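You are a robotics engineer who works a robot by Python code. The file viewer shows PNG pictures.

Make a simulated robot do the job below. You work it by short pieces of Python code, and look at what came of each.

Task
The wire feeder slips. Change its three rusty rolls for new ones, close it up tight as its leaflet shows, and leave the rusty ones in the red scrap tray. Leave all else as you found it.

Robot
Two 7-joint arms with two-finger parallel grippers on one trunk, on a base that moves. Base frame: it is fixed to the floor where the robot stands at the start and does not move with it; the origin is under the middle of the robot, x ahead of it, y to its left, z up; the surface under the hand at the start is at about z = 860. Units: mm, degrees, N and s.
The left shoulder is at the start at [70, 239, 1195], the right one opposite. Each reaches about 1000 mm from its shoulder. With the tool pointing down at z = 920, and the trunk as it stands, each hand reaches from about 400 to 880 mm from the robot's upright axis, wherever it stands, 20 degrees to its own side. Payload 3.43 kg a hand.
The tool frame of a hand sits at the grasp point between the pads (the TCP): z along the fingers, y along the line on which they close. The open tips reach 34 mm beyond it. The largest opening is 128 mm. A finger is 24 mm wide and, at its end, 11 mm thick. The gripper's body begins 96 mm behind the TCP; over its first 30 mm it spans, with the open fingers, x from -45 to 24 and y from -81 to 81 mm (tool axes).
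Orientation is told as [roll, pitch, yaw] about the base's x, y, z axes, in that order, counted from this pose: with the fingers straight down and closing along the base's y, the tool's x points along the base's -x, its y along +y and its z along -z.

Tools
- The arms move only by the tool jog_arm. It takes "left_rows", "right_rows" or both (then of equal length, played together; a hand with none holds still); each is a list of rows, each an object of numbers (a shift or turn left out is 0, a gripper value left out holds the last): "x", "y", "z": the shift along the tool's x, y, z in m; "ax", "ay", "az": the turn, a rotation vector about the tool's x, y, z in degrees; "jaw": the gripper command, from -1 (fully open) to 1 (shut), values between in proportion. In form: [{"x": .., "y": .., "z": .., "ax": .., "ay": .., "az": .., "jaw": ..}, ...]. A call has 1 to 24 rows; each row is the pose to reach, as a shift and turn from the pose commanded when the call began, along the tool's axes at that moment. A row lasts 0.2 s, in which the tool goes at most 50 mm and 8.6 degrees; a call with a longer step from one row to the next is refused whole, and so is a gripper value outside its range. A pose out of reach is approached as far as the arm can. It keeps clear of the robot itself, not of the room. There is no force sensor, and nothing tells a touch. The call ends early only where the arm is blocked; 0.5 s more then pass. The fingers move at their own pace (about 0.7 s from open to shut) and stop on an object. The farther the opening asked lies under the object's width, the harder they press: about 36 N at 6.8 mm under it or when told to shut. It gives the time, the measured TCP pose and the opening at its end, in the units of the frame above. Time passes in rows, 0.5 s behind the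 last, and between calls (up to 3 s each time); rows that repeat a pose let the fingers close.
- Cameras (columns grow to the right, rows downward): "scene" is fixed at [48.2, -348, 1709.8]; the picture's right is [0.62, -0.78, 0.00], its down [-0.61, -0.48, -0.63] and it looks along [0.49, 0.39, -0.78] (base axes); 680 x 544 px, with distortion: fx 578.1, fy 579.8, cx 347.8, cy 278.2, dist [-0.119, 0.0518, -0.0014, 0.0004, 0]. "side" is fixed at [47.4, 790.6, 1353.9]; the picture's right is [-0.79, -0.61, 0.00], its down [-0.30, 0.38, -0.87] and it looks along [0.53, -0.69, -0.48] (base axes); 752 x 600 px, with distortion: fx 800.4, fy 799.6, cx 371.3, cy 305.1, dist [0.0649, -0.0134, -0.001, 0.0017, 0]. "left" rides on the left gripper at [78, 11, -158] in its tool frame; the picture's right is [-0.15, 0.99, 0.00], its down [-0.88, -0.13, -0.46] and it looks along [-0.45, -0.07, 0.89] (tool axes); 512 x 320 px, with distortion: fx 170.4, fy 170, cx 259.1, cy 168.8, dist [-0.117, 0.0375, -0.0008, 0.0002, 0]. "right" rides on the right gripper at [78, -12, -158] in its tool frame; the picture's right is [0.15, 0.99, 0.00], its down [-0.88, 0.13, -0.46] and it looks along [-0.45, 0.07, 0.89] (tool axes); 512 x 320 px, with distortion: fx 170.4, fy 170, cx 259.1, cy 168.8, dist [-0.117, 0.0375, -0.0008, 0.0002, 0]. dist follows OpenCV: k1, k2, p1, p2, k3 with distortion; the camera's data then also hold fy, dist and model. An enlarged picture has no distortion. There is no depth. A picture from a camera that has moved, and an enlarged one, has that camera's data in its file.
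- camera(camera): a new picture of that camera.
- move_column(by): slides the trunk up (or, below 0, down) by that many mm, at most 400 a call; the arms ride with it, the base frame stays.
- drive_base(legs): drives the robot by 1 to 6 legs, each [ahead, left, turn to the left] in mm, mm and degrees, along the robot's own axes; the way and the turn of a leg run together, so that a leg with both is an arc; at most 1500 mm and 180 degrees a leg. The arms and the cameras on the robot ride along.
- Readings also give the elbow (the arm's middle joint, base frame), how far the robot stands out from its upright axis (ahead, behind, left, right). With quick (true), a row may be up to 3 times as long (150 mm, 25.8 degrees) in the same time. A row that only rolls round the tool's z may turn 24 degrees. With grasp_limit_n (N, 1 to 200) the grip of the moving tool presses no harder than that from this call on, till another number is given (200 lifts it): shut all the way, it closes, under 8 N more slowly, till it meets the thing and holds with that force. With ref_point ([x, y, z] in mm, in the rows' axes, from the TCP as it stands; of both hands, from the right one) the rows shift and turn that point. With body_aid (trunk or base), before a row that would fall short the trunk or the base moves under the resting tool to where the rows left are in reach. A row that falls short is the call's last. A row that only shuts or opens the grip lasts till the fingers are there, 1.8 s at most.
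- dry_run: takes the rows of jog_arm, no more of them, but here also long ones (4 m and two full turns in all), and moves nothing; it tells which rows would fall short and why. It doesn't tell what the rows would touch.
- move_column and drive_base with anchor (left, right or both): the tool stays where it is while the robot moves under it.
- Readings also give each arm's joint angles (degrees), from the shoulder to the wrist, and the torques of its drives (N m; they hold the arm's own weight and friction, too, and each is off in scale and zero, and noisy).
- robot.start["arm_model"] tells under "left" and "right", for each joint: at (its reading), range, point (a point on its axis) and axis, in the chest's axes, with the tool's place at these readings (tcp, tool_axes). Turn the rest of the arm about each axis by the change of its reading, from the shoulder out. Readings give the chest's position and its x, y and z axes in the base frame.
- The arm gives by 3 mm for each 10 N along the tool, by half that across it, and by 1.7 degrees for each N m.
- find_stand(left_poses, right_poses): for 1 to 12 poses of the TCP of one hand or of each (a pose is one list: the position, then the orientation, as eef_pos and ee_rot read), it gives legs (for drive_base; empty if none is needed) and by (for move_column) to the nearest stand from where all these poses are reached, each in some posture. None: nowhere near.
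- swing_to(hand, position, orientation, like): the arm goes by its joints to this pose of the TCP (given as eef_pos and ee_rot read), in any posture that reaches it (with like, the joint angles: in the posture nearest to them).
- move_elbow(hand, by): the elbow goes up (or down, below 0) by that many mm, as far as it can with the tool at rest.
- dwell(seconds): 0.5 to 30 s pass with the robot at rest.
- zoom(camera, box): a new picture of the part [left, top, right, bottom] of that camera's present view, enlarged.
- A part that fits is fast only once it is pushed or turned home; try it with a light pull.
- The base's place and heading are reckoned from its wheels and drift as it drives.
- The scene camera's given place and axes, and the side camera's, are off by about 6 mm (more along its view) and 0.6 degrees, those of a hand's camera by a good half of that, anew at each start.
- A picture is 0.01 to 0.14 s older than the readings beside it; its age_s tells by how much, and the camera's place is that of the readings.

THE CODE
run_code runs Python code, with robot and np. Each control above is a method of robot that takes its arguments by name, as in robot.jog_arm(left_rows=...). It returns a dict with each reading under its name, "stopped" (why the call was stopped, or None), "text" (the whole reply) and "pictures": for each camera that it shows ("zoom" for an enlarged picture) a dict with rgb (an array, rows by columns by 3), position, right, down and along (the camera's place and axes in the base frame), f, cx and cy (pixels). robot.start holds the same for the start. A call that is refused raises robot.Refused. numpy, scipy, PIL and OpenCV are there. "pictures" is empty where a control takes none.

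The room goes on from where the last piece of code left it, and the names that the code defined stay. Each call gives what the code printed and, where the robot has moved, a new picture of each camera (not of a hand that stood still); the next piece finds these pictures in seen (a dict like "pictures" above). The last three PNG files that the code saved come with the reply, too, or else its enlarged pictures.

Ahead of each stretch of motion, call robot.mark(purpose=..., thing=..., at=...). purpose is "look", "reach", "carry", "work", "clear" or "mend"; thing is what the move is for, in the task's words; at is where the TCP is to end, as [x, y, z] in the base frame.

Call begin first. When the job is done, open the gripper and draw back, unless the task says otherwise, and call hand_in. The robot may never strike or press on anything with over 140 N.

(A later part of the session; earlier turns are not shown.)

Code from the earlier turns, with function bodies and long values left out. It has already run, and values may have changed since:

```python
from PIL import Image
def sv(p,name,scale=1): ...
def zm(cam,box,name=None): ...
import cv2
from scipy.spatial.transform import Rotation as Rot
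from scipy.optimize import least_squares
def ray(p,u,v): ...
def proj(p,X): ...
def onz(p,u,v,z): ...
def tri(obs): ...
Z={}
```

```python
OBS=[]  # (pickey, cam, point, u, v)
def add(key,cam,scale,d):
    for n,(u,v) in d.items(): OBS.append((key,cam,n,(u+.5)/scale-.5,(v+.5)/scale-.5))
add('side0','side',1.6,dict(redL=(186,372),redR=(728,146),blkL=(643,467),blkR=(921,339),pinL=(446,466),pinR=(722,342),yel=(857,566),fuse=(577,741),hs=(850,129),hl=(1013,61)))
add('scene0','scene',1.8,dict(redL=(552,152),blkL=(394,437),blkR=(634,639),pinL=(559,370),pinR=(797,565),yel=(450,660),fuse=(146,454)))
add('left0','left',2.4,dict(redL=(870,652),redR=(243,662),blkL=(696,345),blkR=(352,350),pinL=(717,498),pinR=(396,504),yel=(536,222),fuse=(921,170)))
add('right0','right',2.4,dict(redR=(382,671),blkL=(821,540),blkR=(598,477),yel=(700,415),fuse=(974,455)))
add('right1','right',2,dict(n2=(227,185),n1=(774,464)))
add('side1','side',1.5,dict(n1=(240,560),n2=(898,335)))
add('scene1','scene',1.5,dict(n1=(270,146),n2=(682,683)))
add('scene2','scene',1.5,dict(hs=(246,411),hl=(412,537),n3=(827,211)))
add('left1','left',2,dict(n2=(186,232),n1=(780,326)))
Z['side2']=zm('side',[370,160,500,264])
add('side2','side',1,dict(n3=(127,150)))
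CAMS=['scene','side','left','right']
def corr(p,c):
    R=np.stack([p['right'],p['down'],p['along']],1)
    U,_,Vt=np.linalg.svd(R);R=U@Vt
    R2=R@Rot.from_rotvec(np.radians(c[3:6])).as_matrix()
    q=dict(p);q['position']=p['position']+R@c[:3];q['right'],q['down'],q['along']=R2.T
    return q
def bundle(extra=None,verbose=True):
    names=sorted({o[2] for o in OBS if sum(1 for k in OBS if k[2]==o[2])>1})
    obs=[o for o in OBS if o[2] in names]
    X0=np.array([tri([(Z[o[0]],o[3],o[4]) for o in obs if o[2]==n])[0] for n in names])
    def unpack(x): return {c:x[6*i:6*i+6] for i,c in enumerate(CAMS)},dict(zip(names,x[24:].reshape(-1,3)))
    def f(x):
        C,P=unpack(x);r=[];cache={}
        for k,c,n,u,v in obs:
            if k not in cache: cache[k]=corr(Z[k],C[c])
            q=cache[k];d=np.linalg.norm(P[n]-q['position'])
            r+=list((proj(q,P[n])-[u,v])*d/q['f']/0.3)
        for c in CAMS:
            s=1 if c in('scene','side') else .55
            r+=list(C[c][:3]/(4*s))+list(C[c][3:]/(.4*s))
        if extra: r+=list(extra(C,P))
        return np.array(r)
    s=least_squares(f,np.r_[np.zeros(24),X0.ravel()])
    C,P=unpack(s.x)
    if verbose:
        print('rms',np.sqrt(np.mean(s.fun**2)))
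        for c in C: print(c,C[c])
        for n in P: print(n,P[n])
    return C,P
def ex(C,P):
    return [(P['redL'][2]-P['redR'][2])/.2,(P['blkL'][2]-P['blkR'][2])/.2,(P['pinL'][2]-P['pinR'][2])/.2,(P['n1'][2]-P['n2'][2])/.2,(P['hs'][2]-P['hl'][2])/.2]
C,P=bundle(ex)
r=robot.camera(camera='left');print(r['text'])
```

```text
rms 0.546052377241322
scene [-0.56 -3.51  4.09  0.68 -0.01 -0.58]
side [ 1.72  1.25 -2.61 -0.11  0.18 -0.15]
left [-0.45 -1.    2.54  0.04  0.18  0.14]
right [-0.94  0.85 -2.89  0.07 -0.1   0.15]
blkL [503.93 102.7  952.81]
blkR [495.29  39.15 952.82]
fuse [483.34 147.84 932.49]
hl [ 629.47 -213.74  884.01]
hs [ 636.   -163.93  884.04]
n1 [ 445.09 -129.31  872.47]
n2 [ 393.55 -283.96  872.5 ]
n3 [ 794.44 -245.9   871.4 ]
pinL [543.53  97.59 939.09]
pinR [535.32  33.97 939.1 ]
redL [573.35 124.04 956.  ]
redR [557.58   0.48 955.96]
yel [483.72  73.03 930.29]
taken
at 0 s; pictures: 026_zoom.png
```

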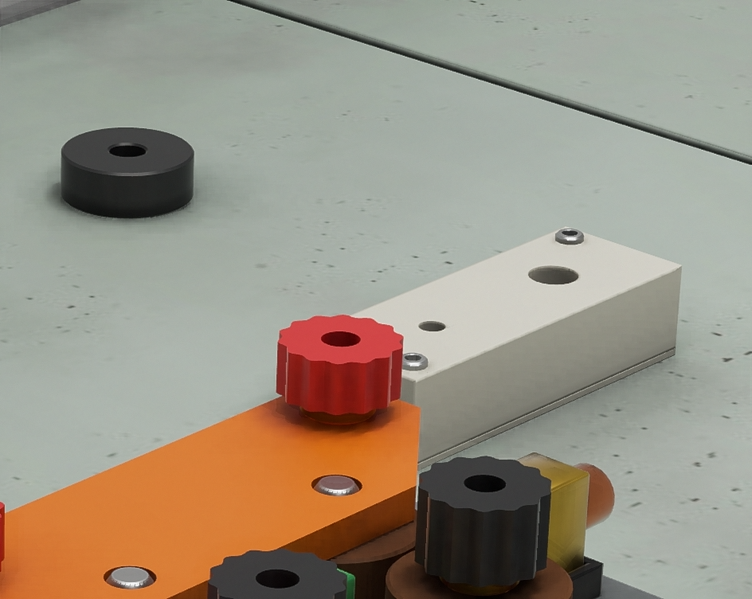

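```python
def cz(key,cam=None):
    cam=cam or ''.join(ch for ch in key.split('_')[0] if not ch.isdigit())
    return corr(Z[key],C[cam])
def S(u,v,s): return ((u+.5)/s-.5,(v+.5)/s-.5)
sd,sc,lf,rt=cz('side0'),cz('scene0'),cz('left0'),cz('right0')
yawF=np.radians(-7.4);O=np.r_[(P['blkL'][:2]+P['blkR'][:2])/2,0]
RF=Rot.from_euler('z',yawF).as_matrix()
toF=lambda X:(np.asarray(X)-O)@RF
frF=lambda X:np.asarray(X,float)@RF.T+O
for n in P: print(n,toF(P[n]))
def t2(a,b):
    X,r=tri([(sd,*S(*a,1.6)),(sc,*S(*b,1.8))]);return toF(X),r
print('blue top FL',t2((338,663),(269,316)))
print('blue top BL',t2((262,632),(329,272)))
print('blue top FR',t2((449,612),(350,381)))
print('blue top BR',t2((374,578),(411,338)))
print('sock top FL',t2((338,812),(254,390)))
print('sock bot FL',t2((338,855),(255,413)))
print('bridge FL',t2((448,516),(469,370)))
print('bridge FLbot',t2((448,563),(471,396)))
print('bridge L mid',t2((176,527),(460,207)))
print('bridge FR',t2((833,343),(797,640)))
def hz(cam,uv,s,xy):
    # height where ray passes nearest the vertical line at xy, and side offset
    o,d=ray(cam,*S(*uv,s));t=((np.array(xy[:2])-o[:2])@d[:2])/(d[:2]@d[:2]);X=o+t*d
    return X[2],np.linalg.norm(X[:2]-xy[:2])
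for nm,uv,c in [('rollL l',(508,612),'blkL'),('rollL r',(768,612),'blkL'),('knob l',(549,467),'blkL'),('knob r',(736,467),'blkL'),('red l',(93,372),'redL'),('red r',(278,372),'redL'),('gear l',(495,700),'blkL'),('gear r',(774,700),'blkL'),('post l',(135,620),'redL'),('post r',(238,620),'redL'),('hole l',(614,467),'blkL'),('hole r',(672,467),'blkL'),('yel l',(798,566),'yel'),('yel gear r',(966,650),'yel'),('pin hole l',(410,466),'pinL'),('pin l',(417,466),'pinL')]:
    print(nm,hz(sd,uv,1.6,P[c]))
def front(cam,uv,s,xy,r):
    o,d=ray(cam,*S(*uv,s));t=((np.array(xy[:2])-o[:2])@d[:2])/(d[:2]@d[:2]);t-=r/np.linalg.norm(d[:2]);return (o+t*d)[2]
for nm,uv,c,r in [('knob top',(642,507),'blkL',13.7),('knob bot',(640,613),'blkL',13.7),('roll top',(638,671),'blkL',19),('roll g1',(638,700),'blkL',19),('roll g2',(638,712),'blkL',19),('roll bot',(660,739),'blkL',19),('gear bot',(660,818),'blkL',20.5),('red top',(186,411),'redL',13.7),('red bot',(186,484),'redL',13.7),('post bot',(186,697),'redL',8),('rear roll top',(460,576),'pinL',19),('rear roll bot',(460,651),'pinL',19),('yel gear top',(862,697),'yel',16),('yel gear bot',(862,768),'yel',16)]:
    print(nm,front(sd,uv,1.6,P[c],r))
s1=cz('side1')
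print(hz(s1,(119,560),1.5,P['n1']),hz(s1,(359,562),1.5,P['n1']),hz(s1,(204,560),1.5,P['n1']),front(s1,(235,686),1.5,P['n1'],19))
s2=cz('side2')
print(hz(s2,(61,150),1,P['n3']),hz(s2,(194,150),1,P['n3']),hz(s2,(108,150),1,P['n3']),front(s2,(127,217),1,P['n3'],19))
for nm,uv in dict(a=(543,534),b=(595,500),c=(653,553),d=(603,588)).items(): print('green',nm,toF(onz(sc,*S(*uv,1.8),930)))
for nm,uv in dict(a=(797,759),b=(860,711),c=(949,786),d=(889,829)).items(): print('brass',nm,toF(onz(sc,*S(*uv,1.8),930)))
print('tube',toF(onz(sc,*S(778,727,1.8),921)),toF(onz(sc,*S(968,885,1.8),921)))
```

```text
blkL [  0.19  32.07 952.81]
blkR [ -0.19 -32.07 952.82]
fuse [-26.04  74.19 932.49]
hl [ 165.44 -265.56  884.01]
hs [ 165.5  -215.33  884.04]
n1 [ -28.28 -205.58  872.47]
n2 [ -59.47 -365.58  872.5 ]
n3 [ 333.17 -276.21  871.4 ]
pinL [ 40.11  32.1  939.09]
pinR [ 40.17 -32.04 939.1 ]
redL [ 66.28  62.17 956.  ]
redR [ 66.55 -62.39 955.96]
yel [-16.03   0.05 930.29]
blue top FL (array([ 12.44,  83.48, 934.  ]), array([0.3, 0.3]))
blue top BL (array([ 27.79,  84.06, 933.8 ]), array([0., 0.]))
blue top FR (array([ 12.53,  60.29, 934.2 ]), array([0., 0.]))
blue top BR (array([ 27.84,  60.37, 934.3 ]), array([0., 0.]))
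sock top FL (array([  9.3,  86.7, 911.8]), array([0., 0.]))
sock bot FL (array([  9.07,  86.87, 904.8 ]), array([0., 0.]))
bridge FL (array([ 28.16,  43.97, 938.7 ]), array([0.1, 0.1]))
bridge FLbot (array([ 28.16,  43.97, 930.9 ]), array([0.1, 0.1]))
bridge L mid (array([ 54.26,  75.9 , 938.8 ]), array([0.1, 0.1]))
bridge FR (array([ 27.85, -44.5 , 939.1 ]), array([0.2, 0.2]))
rollL l (np.float64(927.9268792644443), np.float64(19.37594332796847))
rollL r (np.float64(929.4035579278514), np.float64(19.58594486508504))
knob l (np.float64(952.2232798812809), np.float64(13.813165084622776))
knob r (np.float64(953.2159716245608), np.float64(13.858879751326151))
red l (np.float64(956.1974274298087), np.float64(14.029176623175767))
red r (np.float64(956.0974016795246), np.float64(14.010651949645856))
gear l (np.float64(912.910446083479), np.float64(21.023720376207955))
gear r (np.float64(914.5545569020369), np.float64(21.111673186445095))
post l (np.float64(913.8100329791329), np.float64(8.00174109893236))
post r (np.float64(913.7403022671431), np.float64(7.953653802739036))
hole l (np.float64(952.4671351690756), np.float64(4.181203755799878))
hole r (np.float64(952.7759844451106), np.float64(4.402540722586336))
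yel l (np.float64(930.1381357455648), np.float64(9.15666367846014))
yel gear r (np.float64(917.4162137137939), np.float64(16.96981929622746))
pin hole l (np.float64(938.9073009677696), np.float64(5.449101023744388))
pin l (np.float64(938.9214510796944), np.float64(4.375763902125273))
knob top 952.7526225788995
knob bot 935.3156128269255
roll top 928.4178719506419
roll g1 923.5754410266616
roll g2 921.5643929194487
roll bot 917.1632395380257
gear bot 904.5933834119464
red top 956.0130994538912
red bot 943.8660391601195
post bot 904.483966157793
rear roll top 929.7806397960389
rear roll bot 916.9756041153016
yel gear top 916.6705363711231
yel gear bot 904.5285188291234
(np.float64(870.2719288577483), np.float64(19.502757481538133)) (np.float64(874.6614383262264), np.float64(19.175429730240428)) (np.float64(871.8015083868454), np.float64(5.735752733165488)) 858.7328946722394
(np.float64(871.2483762822753), np.float64(19.35848227251228)) (np.float64(871.8157280152175), np.float64(19.605885149806046)) (np.float64(871.3468216327426), np.float64(5.582011313944141)) 857.9770255076328
green a [ 16.2   10.65 930.  ]
green b [ 28.63  10.02 930.  ]
green c [ 27.85  -6.6  930.  ]
green d [ 15.63  -6.3  930.  ]
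brass a [ 14.4  -58.74 930.  ]
brass b [ 30.04 -58.82 930.  ]
brass c [ 29.85 -81.65 930.  ]
brass d [ 15.53 -81.   930.  ]
tube [ 21.58 -46.43 921.  ] [ 21.81 -94.87 921.  ]
at 0 s; pictures: none, as the robot has not moved
```

```python
Z['left_f1']=zm('left',[160,135,245,188]);Z['left_f2']=zm('left',[290,120,375,173])
Z['right_f1']=zm('right',[160,120,245,173]);Z['right_f2']=zm('right',[285,135,370,188])
def mont(keys,name,scale=1.5,cols=2):
    ims=[Image.fromarray((Z[k] if isinstance(k,str) else k)['rgb']) for k in keys]
    ims=[i.resize((int(i.width*scale),int(i.height*scale)),Image.LANCZOS) for i in ims]
    w=max(i.width for i in ims);h=max(i.height for i in ims);rows=(len(ims)+cols-1)//cols
    M=Image.new('RGB',(w*cols,h*rows))
    for j,i in enumerate(ims): M.paste(i,((j%cols)*w,(j//cols)*h))
    M.save(name);return w,h
print(mont(['left_f1','left_f2','right_f1','right_f2'],'a.png'))
Z['side_f']=zm('side',[370,50,495,150]);sv(Z['side_f'],'b.png')
Z['scene_f']=zm('scene',[160,110,300,240]);sv(Z['scene_f'],'c.png',1.5)
```

```text
(768, 480)
at 0 s; pictures: a.png, b.png, c.png
```

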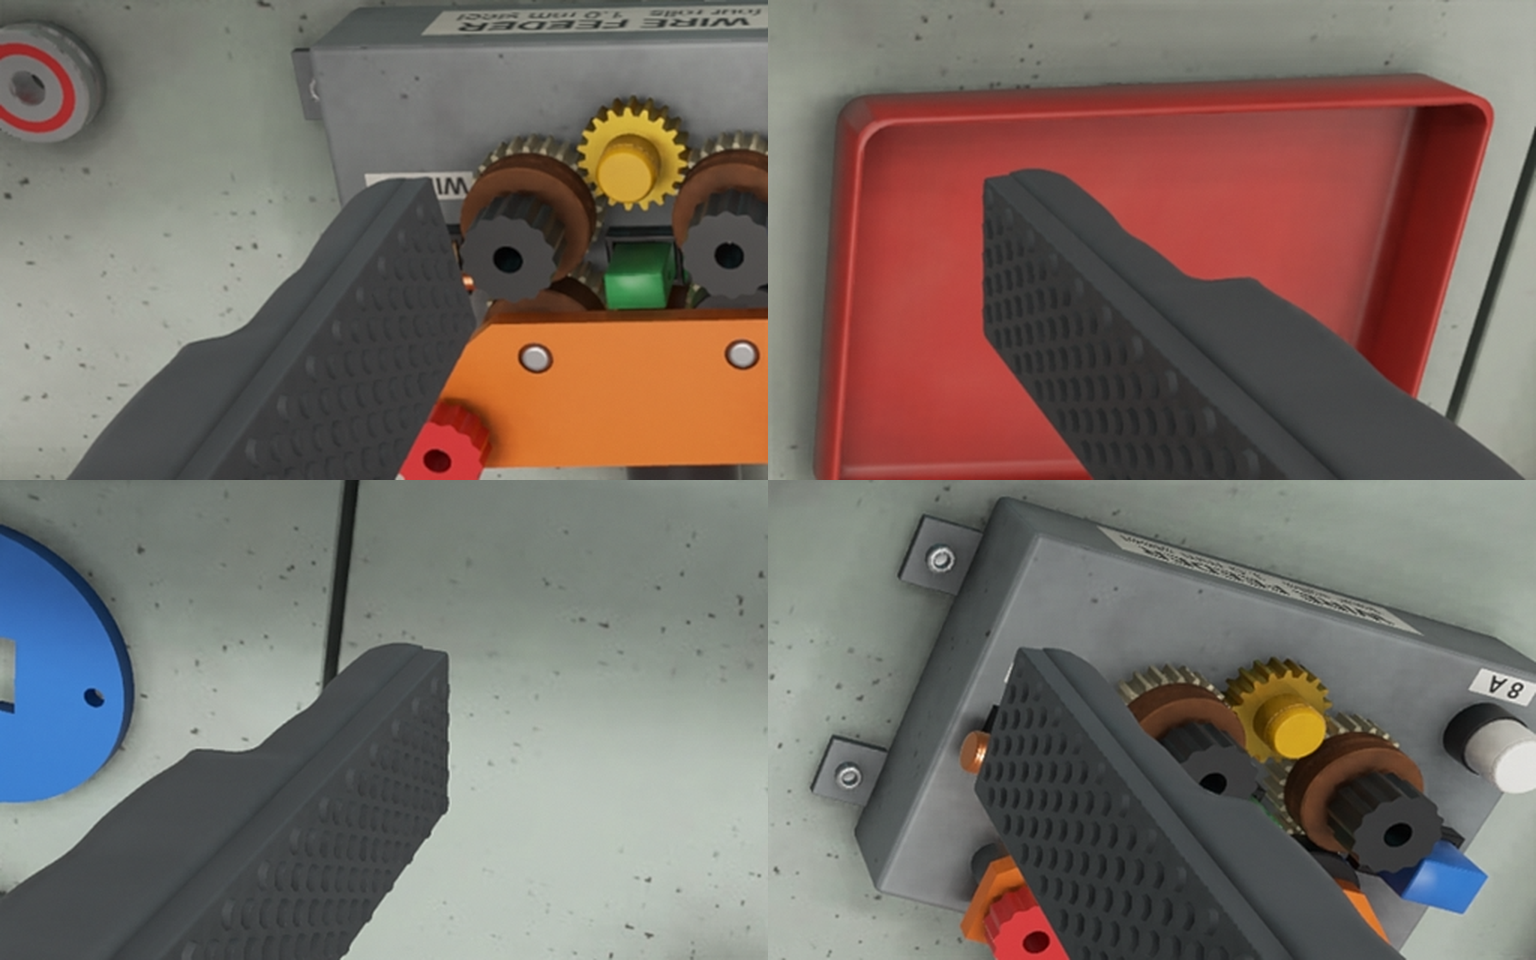

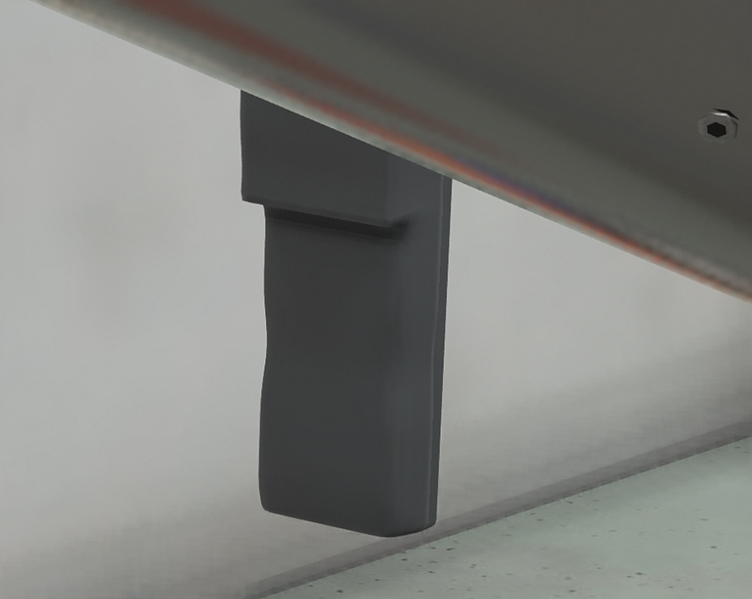

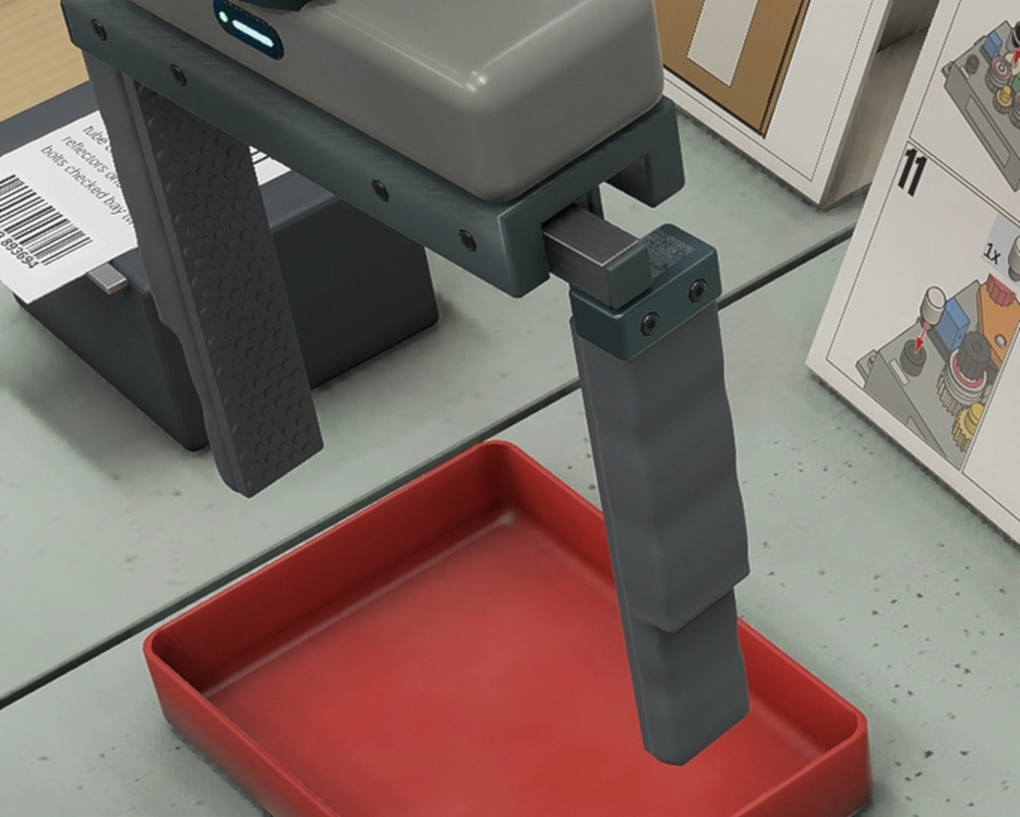

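```python
def Rtool(rpy): return Rot.from_euler('xyz',rpy,degrees=True).as_matrix()@np.diag([-1.,1,-1])
def camR(p):
    R=np.stack([p['right'],p['down'],p['along']],1);U,_,Vt=np.linalg.svd(R);return U@Vt
st=robot.start
MOUNT={}
for h in('left','right'):
    Rt=Rtool(st[h+'_ee_rot']);p=st['pictures'][h]
    MOUNT[h]=(Rt.T@(p['position']-st[h+'_eef_pos']),Rt.T@camR(p))
    print(h,MOUNT[h][0],'\n',np.array2string(MOUNT[h][1],precision=4))
FO={'left':[('left_f1',(430,177),(12,-1)),('left_f1',(476,329),(-12,-1)),('left_f2',(216,179),(12,1)),('left_f2',(216,334),(-12,1))],
    'right':[('right_f1',(448,173),(12,-1)),('right_f1',(448,330),(-12,-1)),('right_f2',(251,168),(12,1)),('right_f2',(207,310),(-12,1))]}
for h in FO:
    t,R=MOUNT[h];t=np.array([78,11 if h=='left' else -12,-158.])
    for k,uv,_ in FO[h]:
        p=Z[k];u,v=S(*uv,1.5);d=R@np.array([(u-p['cx'])/p['f'],(v-p['cy'])/p['f'],1]);print(h,t+d*(34-t[2])/d[2])
scf=cz('scene_f')
for uv in[(249,498),(324,446),(643,748)]: print('L tip by scene',onz(scf,*S(*uv,1.5),1179.9-34))
for uv in[(1018,769),(1124,676)]: print('R tip by scene',onz(sc,*S(*uv,1.8),1189.6-34))
def ortho(p,z,x0=300,x1=900,y0=-420,y1=560,s=1.4):
    xs=np.arange(x1,x0,-1/s);ys=np.arange(y1,y0,-1/s);Y,X=np.meshgrid(ys,xs)
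    uv=proj(p,np.stack([X,Y,np.full_like(X,z)],-1)).astype(np.float32)
    im=cv2.remap(p['rgb'],uv[...,0],uv[...,1],cv2.INTER_LINEAR)
    for x in range(x0,x1,50):
        r=int((x1-x)*s);cv2.line(im,(0,r),(im.shape[1],r),(255,255,0),1);cv2.putText(im,str(x),(0,r-2),0,.45,(255,255,0))
    for y in range(-400,y1,50):
        c=int((y1-y)*s);cv2.line(im,(c,0),(c,im.shape[0]),(255,255,0),1);cv2.putText(im,str(y),(c+2,12),0,.45,(255,255,0))
    return im
Z['scene_all']=zm('scene',[100,100,680,544]);Z['side_all']=zm('side',[0,0,752,600])
Image.fromarray(ortho(cz('scene_all'),858.4)).save('a.png');Image.fromarray(ortho(cz('side_all'),858.4)).save('b.png')
```

```text
left [  79.28   12.12 -159.78] 
 [[-0.1465 -0.8794 -0.453 ]
 [ 0.9892 -0.1308 -0.0658]
 [-0.0014 -0.4577  0.8891]]
right [  77.98  -11.5  -158.16] 
 [[ 0.147  -0.8805 -0.4508]
 [ 0.9891  0.1307  0.0673]
 [-0.0003 -0.4557  0.8901]]
left [  9.88 -64.31  34.  ]
left [-14.66 -64.56  34.  ]
left [10.36 67.86 34.  ]
left [-13.21  67.96  34.  ]
right [ 12.18 -62.44  34.  ]
right [-10.99 -62.2   34.  ]
right [12.33 65.7  34.  ]
right [-10.69  65.89  34.  ]
L tip by scene [ 399.92  231.77 1145.9 ]
L tip by scene [ 423.49  232.05 1145.9 ]
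L tip by scene [ 400.01  101.82 1145.9 ]
R tip by scene [ 391.13 -114.75 1155.6 ]
R tip by scene [ 411.51 -116.36 1155.6 ]
at 0 s; pictures: a.png, b.png
```

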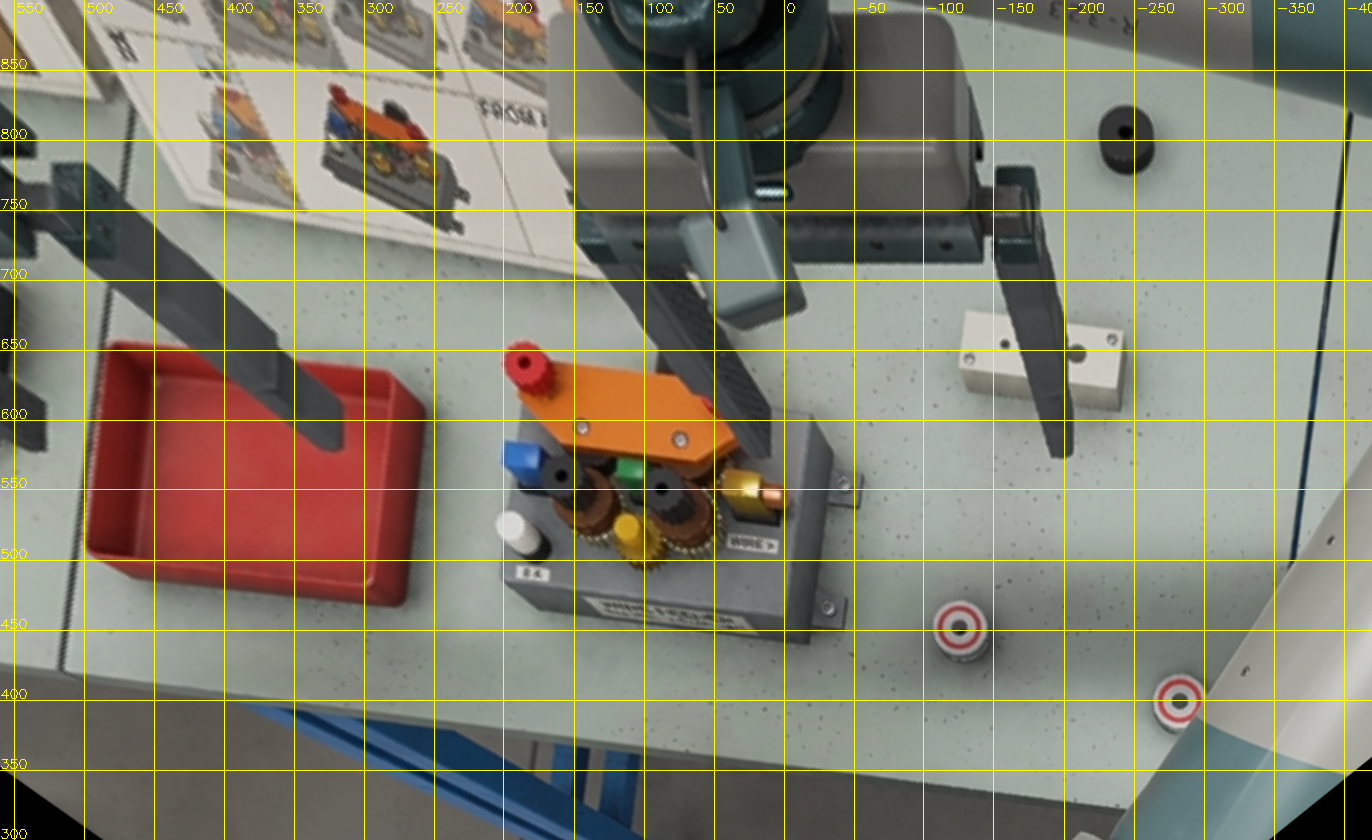

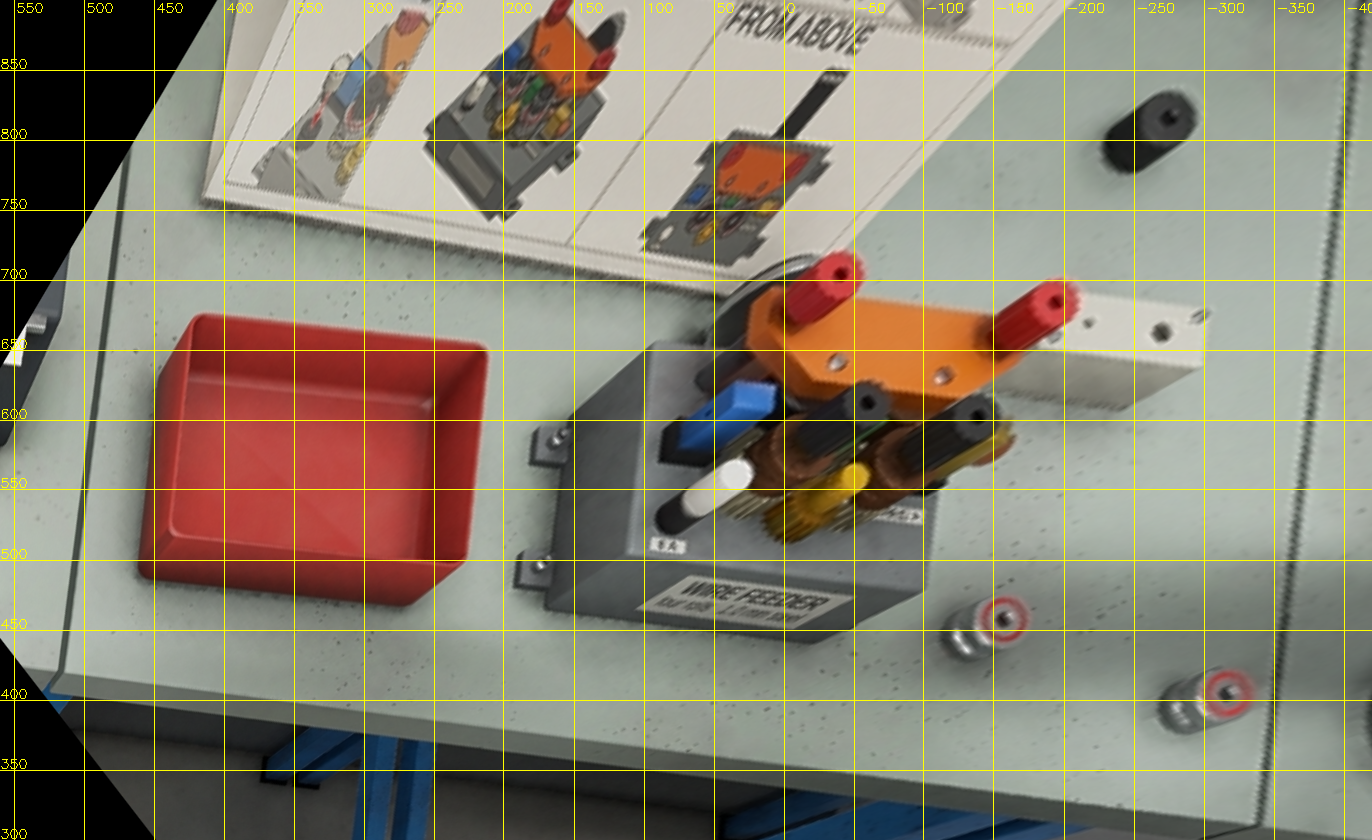

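```python
from scipy.spatial.transform import Slerp
CMD={h:[np.array(st[h+'_eef_pos'],float),Rtool([0,0,0]),0.0] for h in('left','right')}  # pos,R,yaw
JAW={'left':-1.,'right':-1.}
LAST=dict(st)
def jaw_of(w): return float(np.clip(1-2*w/128.,-1,1))
def Ry(yaw): return Rtool([0,0,yaw])
def mkrows(h,poses):
    p0,R0=CMD[h][:2];rows=[]
    for p,R,j in poses:
        d=R0.T@(np.asarray(p)-p0)/1000;rv=np.degrees(Rot.from_matrix(R0.T@R).as_rotvec())
        rv[np.abs(rv)<1e-6]=0
        r=dict(x=float(d[0]),y=float(d[1]),z=float(d[2]),ax=float(rv[0]),ay=float(rv[1]),az=float(rv[2]))
        if j is not None: r['jaw']=float(j)
        rows.append(r)
    return rows
def yaw_of(R,near):
    y=np.degrees(np.arctan2(-R[0,1],R[1,1]));return y+360*np.round((near-y)/360)
LOG=[]
def play(left=None,right=None,quiet=False,**kw):
    global LAST
    D={h:list(v) for h,v in(('left',left),('right',right)) if v}
    n=max(len(v) for v in D.values())
    for h in D: D[h]+= [D[h][-1]]*(n-len(D[h]))
    for i in range(0,n,24):
        r=robot.jog_arm(**{h+'_rows':mkrows(h,D[h][i:i+24]) for h in D},**kw)
        for h in D:
            y=CMD[h][2]
            for p,R,j in D[h][i:i+24]:
                y=yaw_of(R,y)
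                if j is not None: JAW[h]=j
            CMD[h]=[np.array(p,float),R,y]
        LAST=r
        for h in D:
            LOG.append((h,CMD[h][0].copy(),CMD[h][2],r))
            if not quiet: print(h,'t',r['time'],'cmd',CMD[h][0],round(CMD[h][2],1),'read',np.array(r[h+'_eef_pos']),np.array(r[h+'_ee_rot']),'w',r[h+'_grip_width'],'\n   q',np.array(r[h+'_joint angles']),'tq',np.array(r[h+'_joint torques']))
        if r['stopped']:
            print('STOPPED',r['stopped'],r['text']);raise RuntimeError('stopped')
    return r
def curve(pts,rad=25):
    pts=[np.array(p,float) for p in pts];out=[pts[0]]
    for a,b,c in zip(pts,pts[1:],pts[2:]):
        la,lc=np.linalg.norm(a-b),np.linalg.norm(c-b)
        A=b+(a-b)/la*min(rad,la/2);B=b+(c-b)/lc*min(rad,lc/2)
        out+=[(1-t)**2*A+2*t*(1-t)*b+t*t*B for t in np.linspace(0,1,12)]
    out.append(pts[-1]);out=np.array(out)
    s=np.r_[0,np.cumsum(np.linalg.norm(np.diff(out,axis=0),axis=1))]
    return out,s
def ease(t): return .35*t+.65*(t*t*(3-2*t))
def path(h,pts,yaw=None,jaw=None,n=None,v=40,rad=25,turn=(0,1),start=None,jaw_at=0.,wmax=22):
    p0,y0=(CMD[h][0],CMD[h][2]) if start is None else start
    yaw=y0 if yaw is None else yaw
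    c,s=curve([p0]+list(pts),rad)
    if n is None: n=max(2,int(np.ceil(1.33*s[-1]/v)),int(np.ceil(abs(yaw-y0)/wmax/(turn[1]-turn[0]))))
    out=[]
    for i in range(1,n+1):
        t=i/n;e=ease(t)*s[-1]
        p=np.array([np.interp(e,s,c[:,k]) for k in range(3)])
        a=np.clip((t-turn[0])/(turn[1]-turn[0]),0,1)
        out.append((p,Ry(y0+(yaw-y0)*a),jaw if t>jaw_at else None))
    return out
for yw in(-270,-255,80,95):
    ps=path('left',[[573,124,985]],yaw=yw,n=14)
    print(yw,robot.dry_run(left_rows=mkrows('left',ps))['text'])
```

```text
-270 left hand would fall short: row 10, 11, 12, 13 (row 10: joint 3, 7 at its end (1 is at the shoulder); short by 4.0 mm and 49.0 degrees; another posture of the arm reaches the last pose; with body_aid the robot looks for a place from which the rows are in reach)
-255 left hand would fall short: row 10, 11, 12, 13 (row 10: joint 3, 7 at its end (1 is at the shoulder); short by 4.0 mm and 60.0 degrees; another posture of the arm reaches the last pose; with body_aid the robot looks for a place from which the rows are in reach)
80 every row is in reach
95 every row is in reach
at 0 s; pictures: scene, side
```

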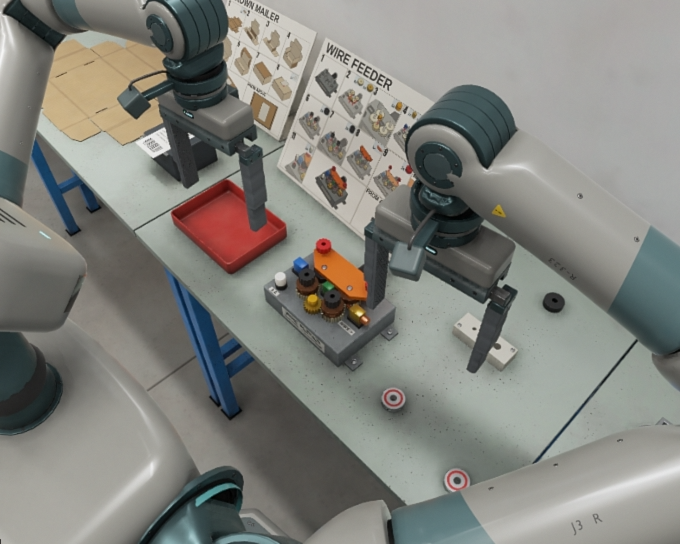

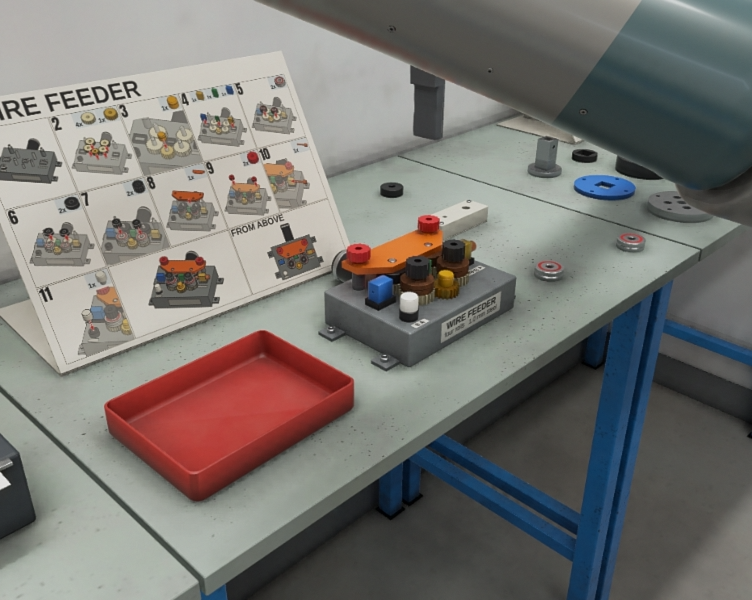

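```python
def mkrows(h,poses):
    p0,R0=CMD[h][:2];rows=[];prev=np.zeros(3)
    for p,R,j in poses:
        d=R0.T@(np.asarray(p)-p0)/1000;rv=np.degrees(Rot.from_matrix(R0.T@R).as_rotvec())
        a=np.linalg.norm(rv)
        if a>1e-6: rv=min([rv*(a+k*360)/a for k in(-2,-1,0,1)],key=lambda q:np.linalg.norm(q-prev))
        prev=rv.copy();rv[np.abs(rv)<1e-6]=0
        r=dict(x=float(d[0]),y=float(d[1]),z=float(d[2]),ax=float(rv[0]),ay=float(rv[1]),az=float(rv[2]))
        if j is not None: r['jaw']=float(j)
        rows.append(r)
    return rows
for yw in(-290,-270,-255,-240,-220,-200,95,110,125,140):
    ps=path('left',[[573,124,985]],yaw=yw,n=14)
    print(yw,robot.dry_run(left_rows=mkrows('left',ps))['text'][:170])
```

```text
-290 left hand would fall short: row 13, 14 (row 13: joint 7 at its end (1 is at the shoulder); short by 13.0 mm and 21.0 degrees; another posture of the arm reaches the last 
-270 left hand would fall short: row 14 (row 14: joint 7 at its end (1 is at the shoulder); short by 10.0 mm and 22.0 degrees; another posture of the arm reaches the last pose
-255 left hand would fall short: row 14 (row 14: joint 7 at its end (1 is at the shoulder); short by 4.0 mm and 8.0 degrees; another posture of the arm reaches the last pose; 
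-240 every row is in reach
-220 every row is in reach
-200 every row is in reach
95 every row is in reach
110 every row is in reach
125 left hand would fall short: row 14 (row 14: joint 3, 7 at its end (1 is at the shoulder); short by 7.0 mm and 6.0 degrees; another posture of the arm reaches the last pos
140 left hand would fall short: row 12, 13, 14 (row 12: joint 3, 7 at its end (1 is at the shoulder); short by 3.0 mm and 2.0 degrees; another posture of the arm reaches the
at 0 s; pictures: scene, side
```

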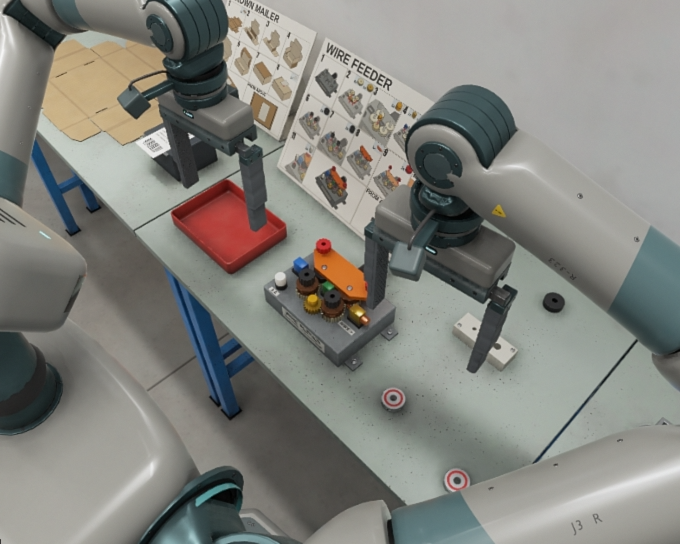

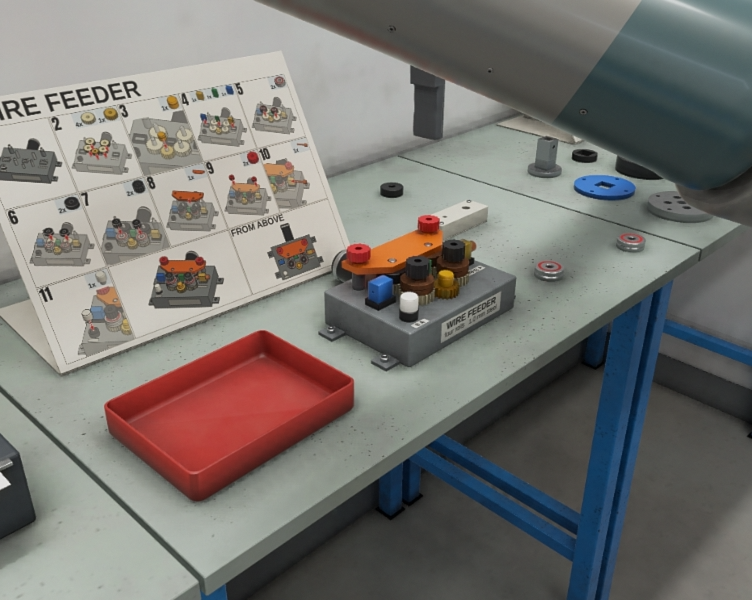

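```python
tgt=[573.3,123,1012]
robot.mark(purpose='reach',thing='left red knob of the wire feeder',at=tgt)
ps=path('left',[[565,125,1075],tgt],yaw=-220,jaw=jaw_of(46),n=12,rad=50)
try:
    r=play(left=ps)
except robot.Refused as e: print('refused',e)
print(r.keys())
```

```text
refused row 1 steps farther than a row can; nothing moved
Traceback (most recent call last):
  File "code15", line 8, in <module>
    print(r.keys())
          ^^^^^^
AttributeError: 'int' object has no attribute 'keys'
at 0 s; pictures: scene, side
```

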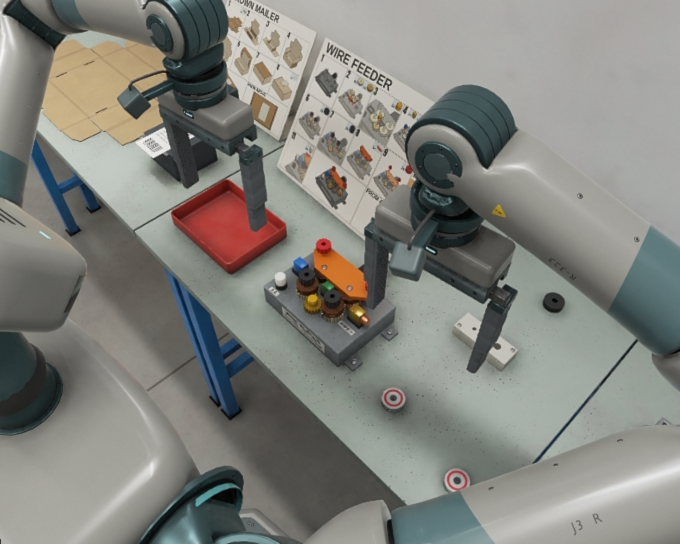

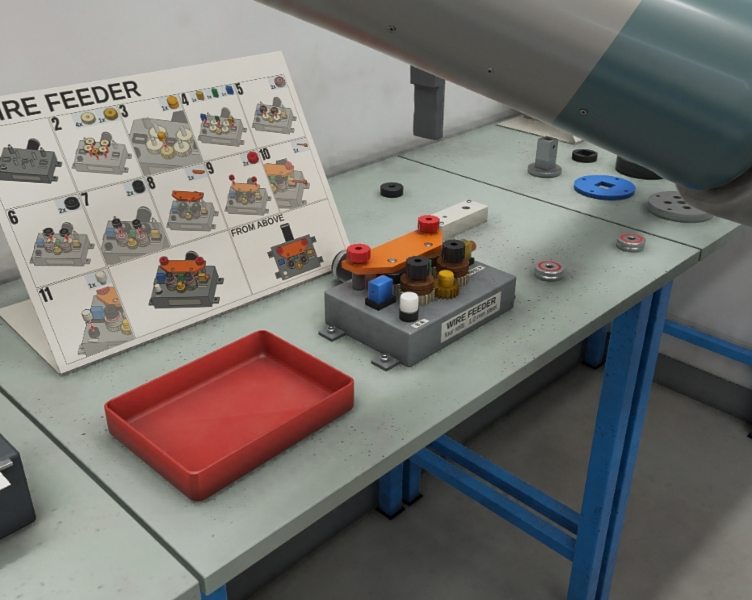

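```python
path.__defaults__=(None,None,None,40,25,(0,1),None,0.,8.5)
ps=path('left',[[565,125,1075],tgt],yaw=-204,jaw=jaw_of(46),n=24,rad=50)
r=play(left=ps)
print(r.keys(),r['pictures'].keys())
```

```text
left t 6.2 cmd [ 573.3  123.  1012. ] -204.0 read [ 572.9  123.5 1013.6] [  0.2   0.  156.1] w 46.1 
   q [  91.5   31.9  -82.5  106.7   93.5  -97.3 -128.8] tq [22.78  0.    8.46 -1.87  0.18 -0.02  0.16]
dict_keys(['stopped', 'text', 'time', 'left_eef_pos', 'left_ee_rot', 'left_grip_width', 'left_joint angles', 'left_joint torques', 'left_elbow', 'right_eef_pos', 'right_ee_rot', 'right_grip_width', 'right_joint angles', 'right_joint torques', 'right_elbow', "left joints allow a turn about the tool's z of", 'trunk travel left (down, up)', 'robot x, y, heading', 'stands out', 'chest position', 'chest axes', 'pictures']) dict_keys([])
at 6 s; pictures: scene, left, side
```

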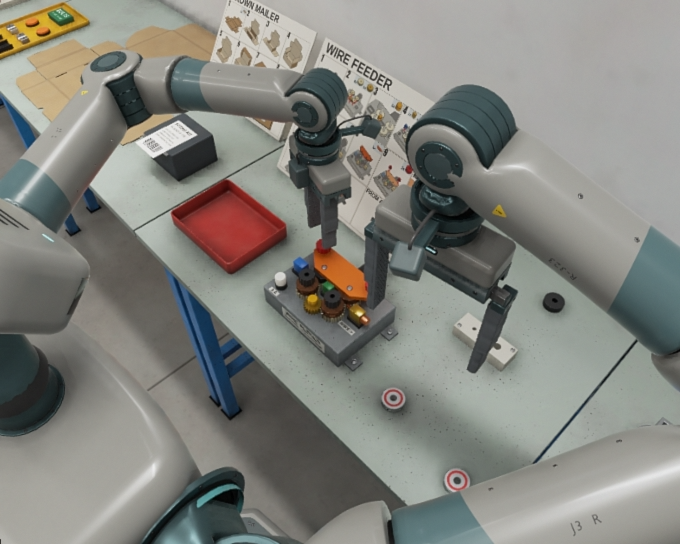

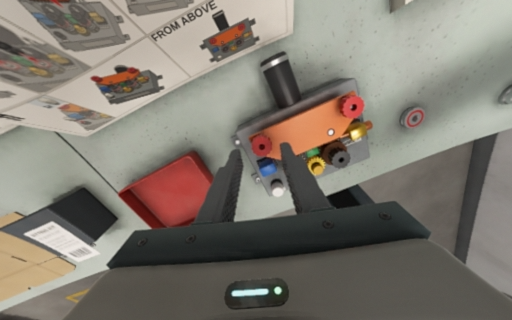

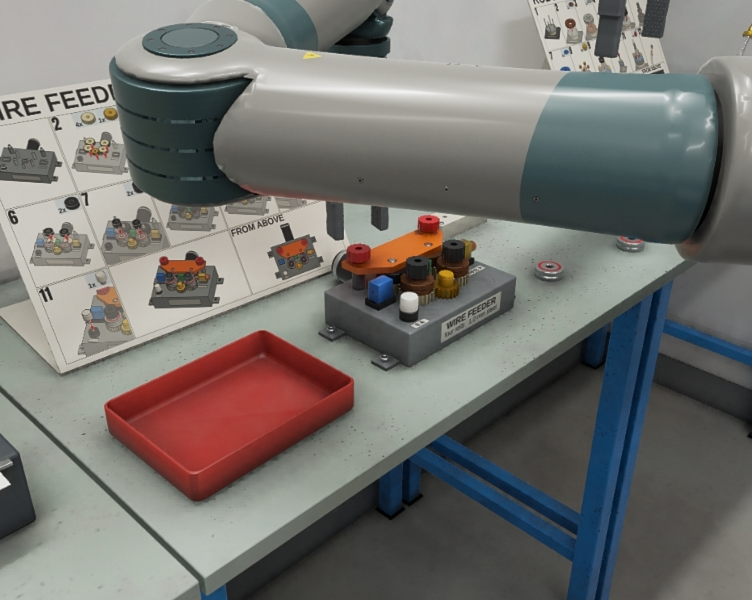

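```python
print(r['text'])
Z['left_a']=zm('left',[225,110,315,166]);Z['left_b']=zm('left',[290,90,380,175])
Z['side_a']=zm('side',[305,195,430,295]);Z['scene_a']=zm('scene',[275,190,385,280])
mont(['left_a','left_b'],'a.png',1.5);sv(Z['side_a'],'b.png',1.5);sv(Z['scene_a'],'c.png',1.5)
p=Z['left_a'];Rt=camR(p)@MOUNT['left'][1].T
print(Rt.T@(p['position']-r['left_eef_pos']),Rot.from_matrix(Rt@np.diag([-1,1,-1])).as_euler('xyz',degrees=True))
```

```text
time: 6.2
left_eef_pos: [572.9, 123.5, 1013.6]
left_ee_rot: [0.2, 0.0, 156.1]
left_grip_width: 46.1
left_joint angles: [91.5, 31.9, -82.5, 106.7, 93.5, -97.3, -128.8]
left_joint torques: [22.78, 0.0, 8.46, -1.87, 0.18, -0.02, 0.16]
left_elbow: [451.8, 436.5, 1204.4]
right_eef_pos: [403.4, -180.9, 1189.8]
right_ee_rot: [0.0, 0.1, 0.0]
right_grip_width: 127.9
right_joint angles: [107.1, 40.8, -66.3, 127.0, -57.3, 108.3, -85.6]
right_joint torques: [18.5, -2.54, 8.68, -4.98, -0.11, -0.01, -0.03]
right_elbow: [395.5, -496.0, 1307.6]
left joints allow a turn about the tool's z of: [40.0, -300.0]
trunk travel left (down, up): [-675.0, 265.0]
robot x, y, heading: [0.9, 1.9, 0.0]
stands out: [663.0, 299.0, 509.0, 577.0]
chest position: [5.3, -0.8, 1191.7]
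chest axes: [[1.0, 0.0, -0.0041], [0.0, 1.0, 0.0003], [0.0041, -0.0003, 1.0]]
[  76.05   11.12 -157.68] [  0.19   0.14 156.14]
at 6 s; pictures: a.png, b.png, c.png
```

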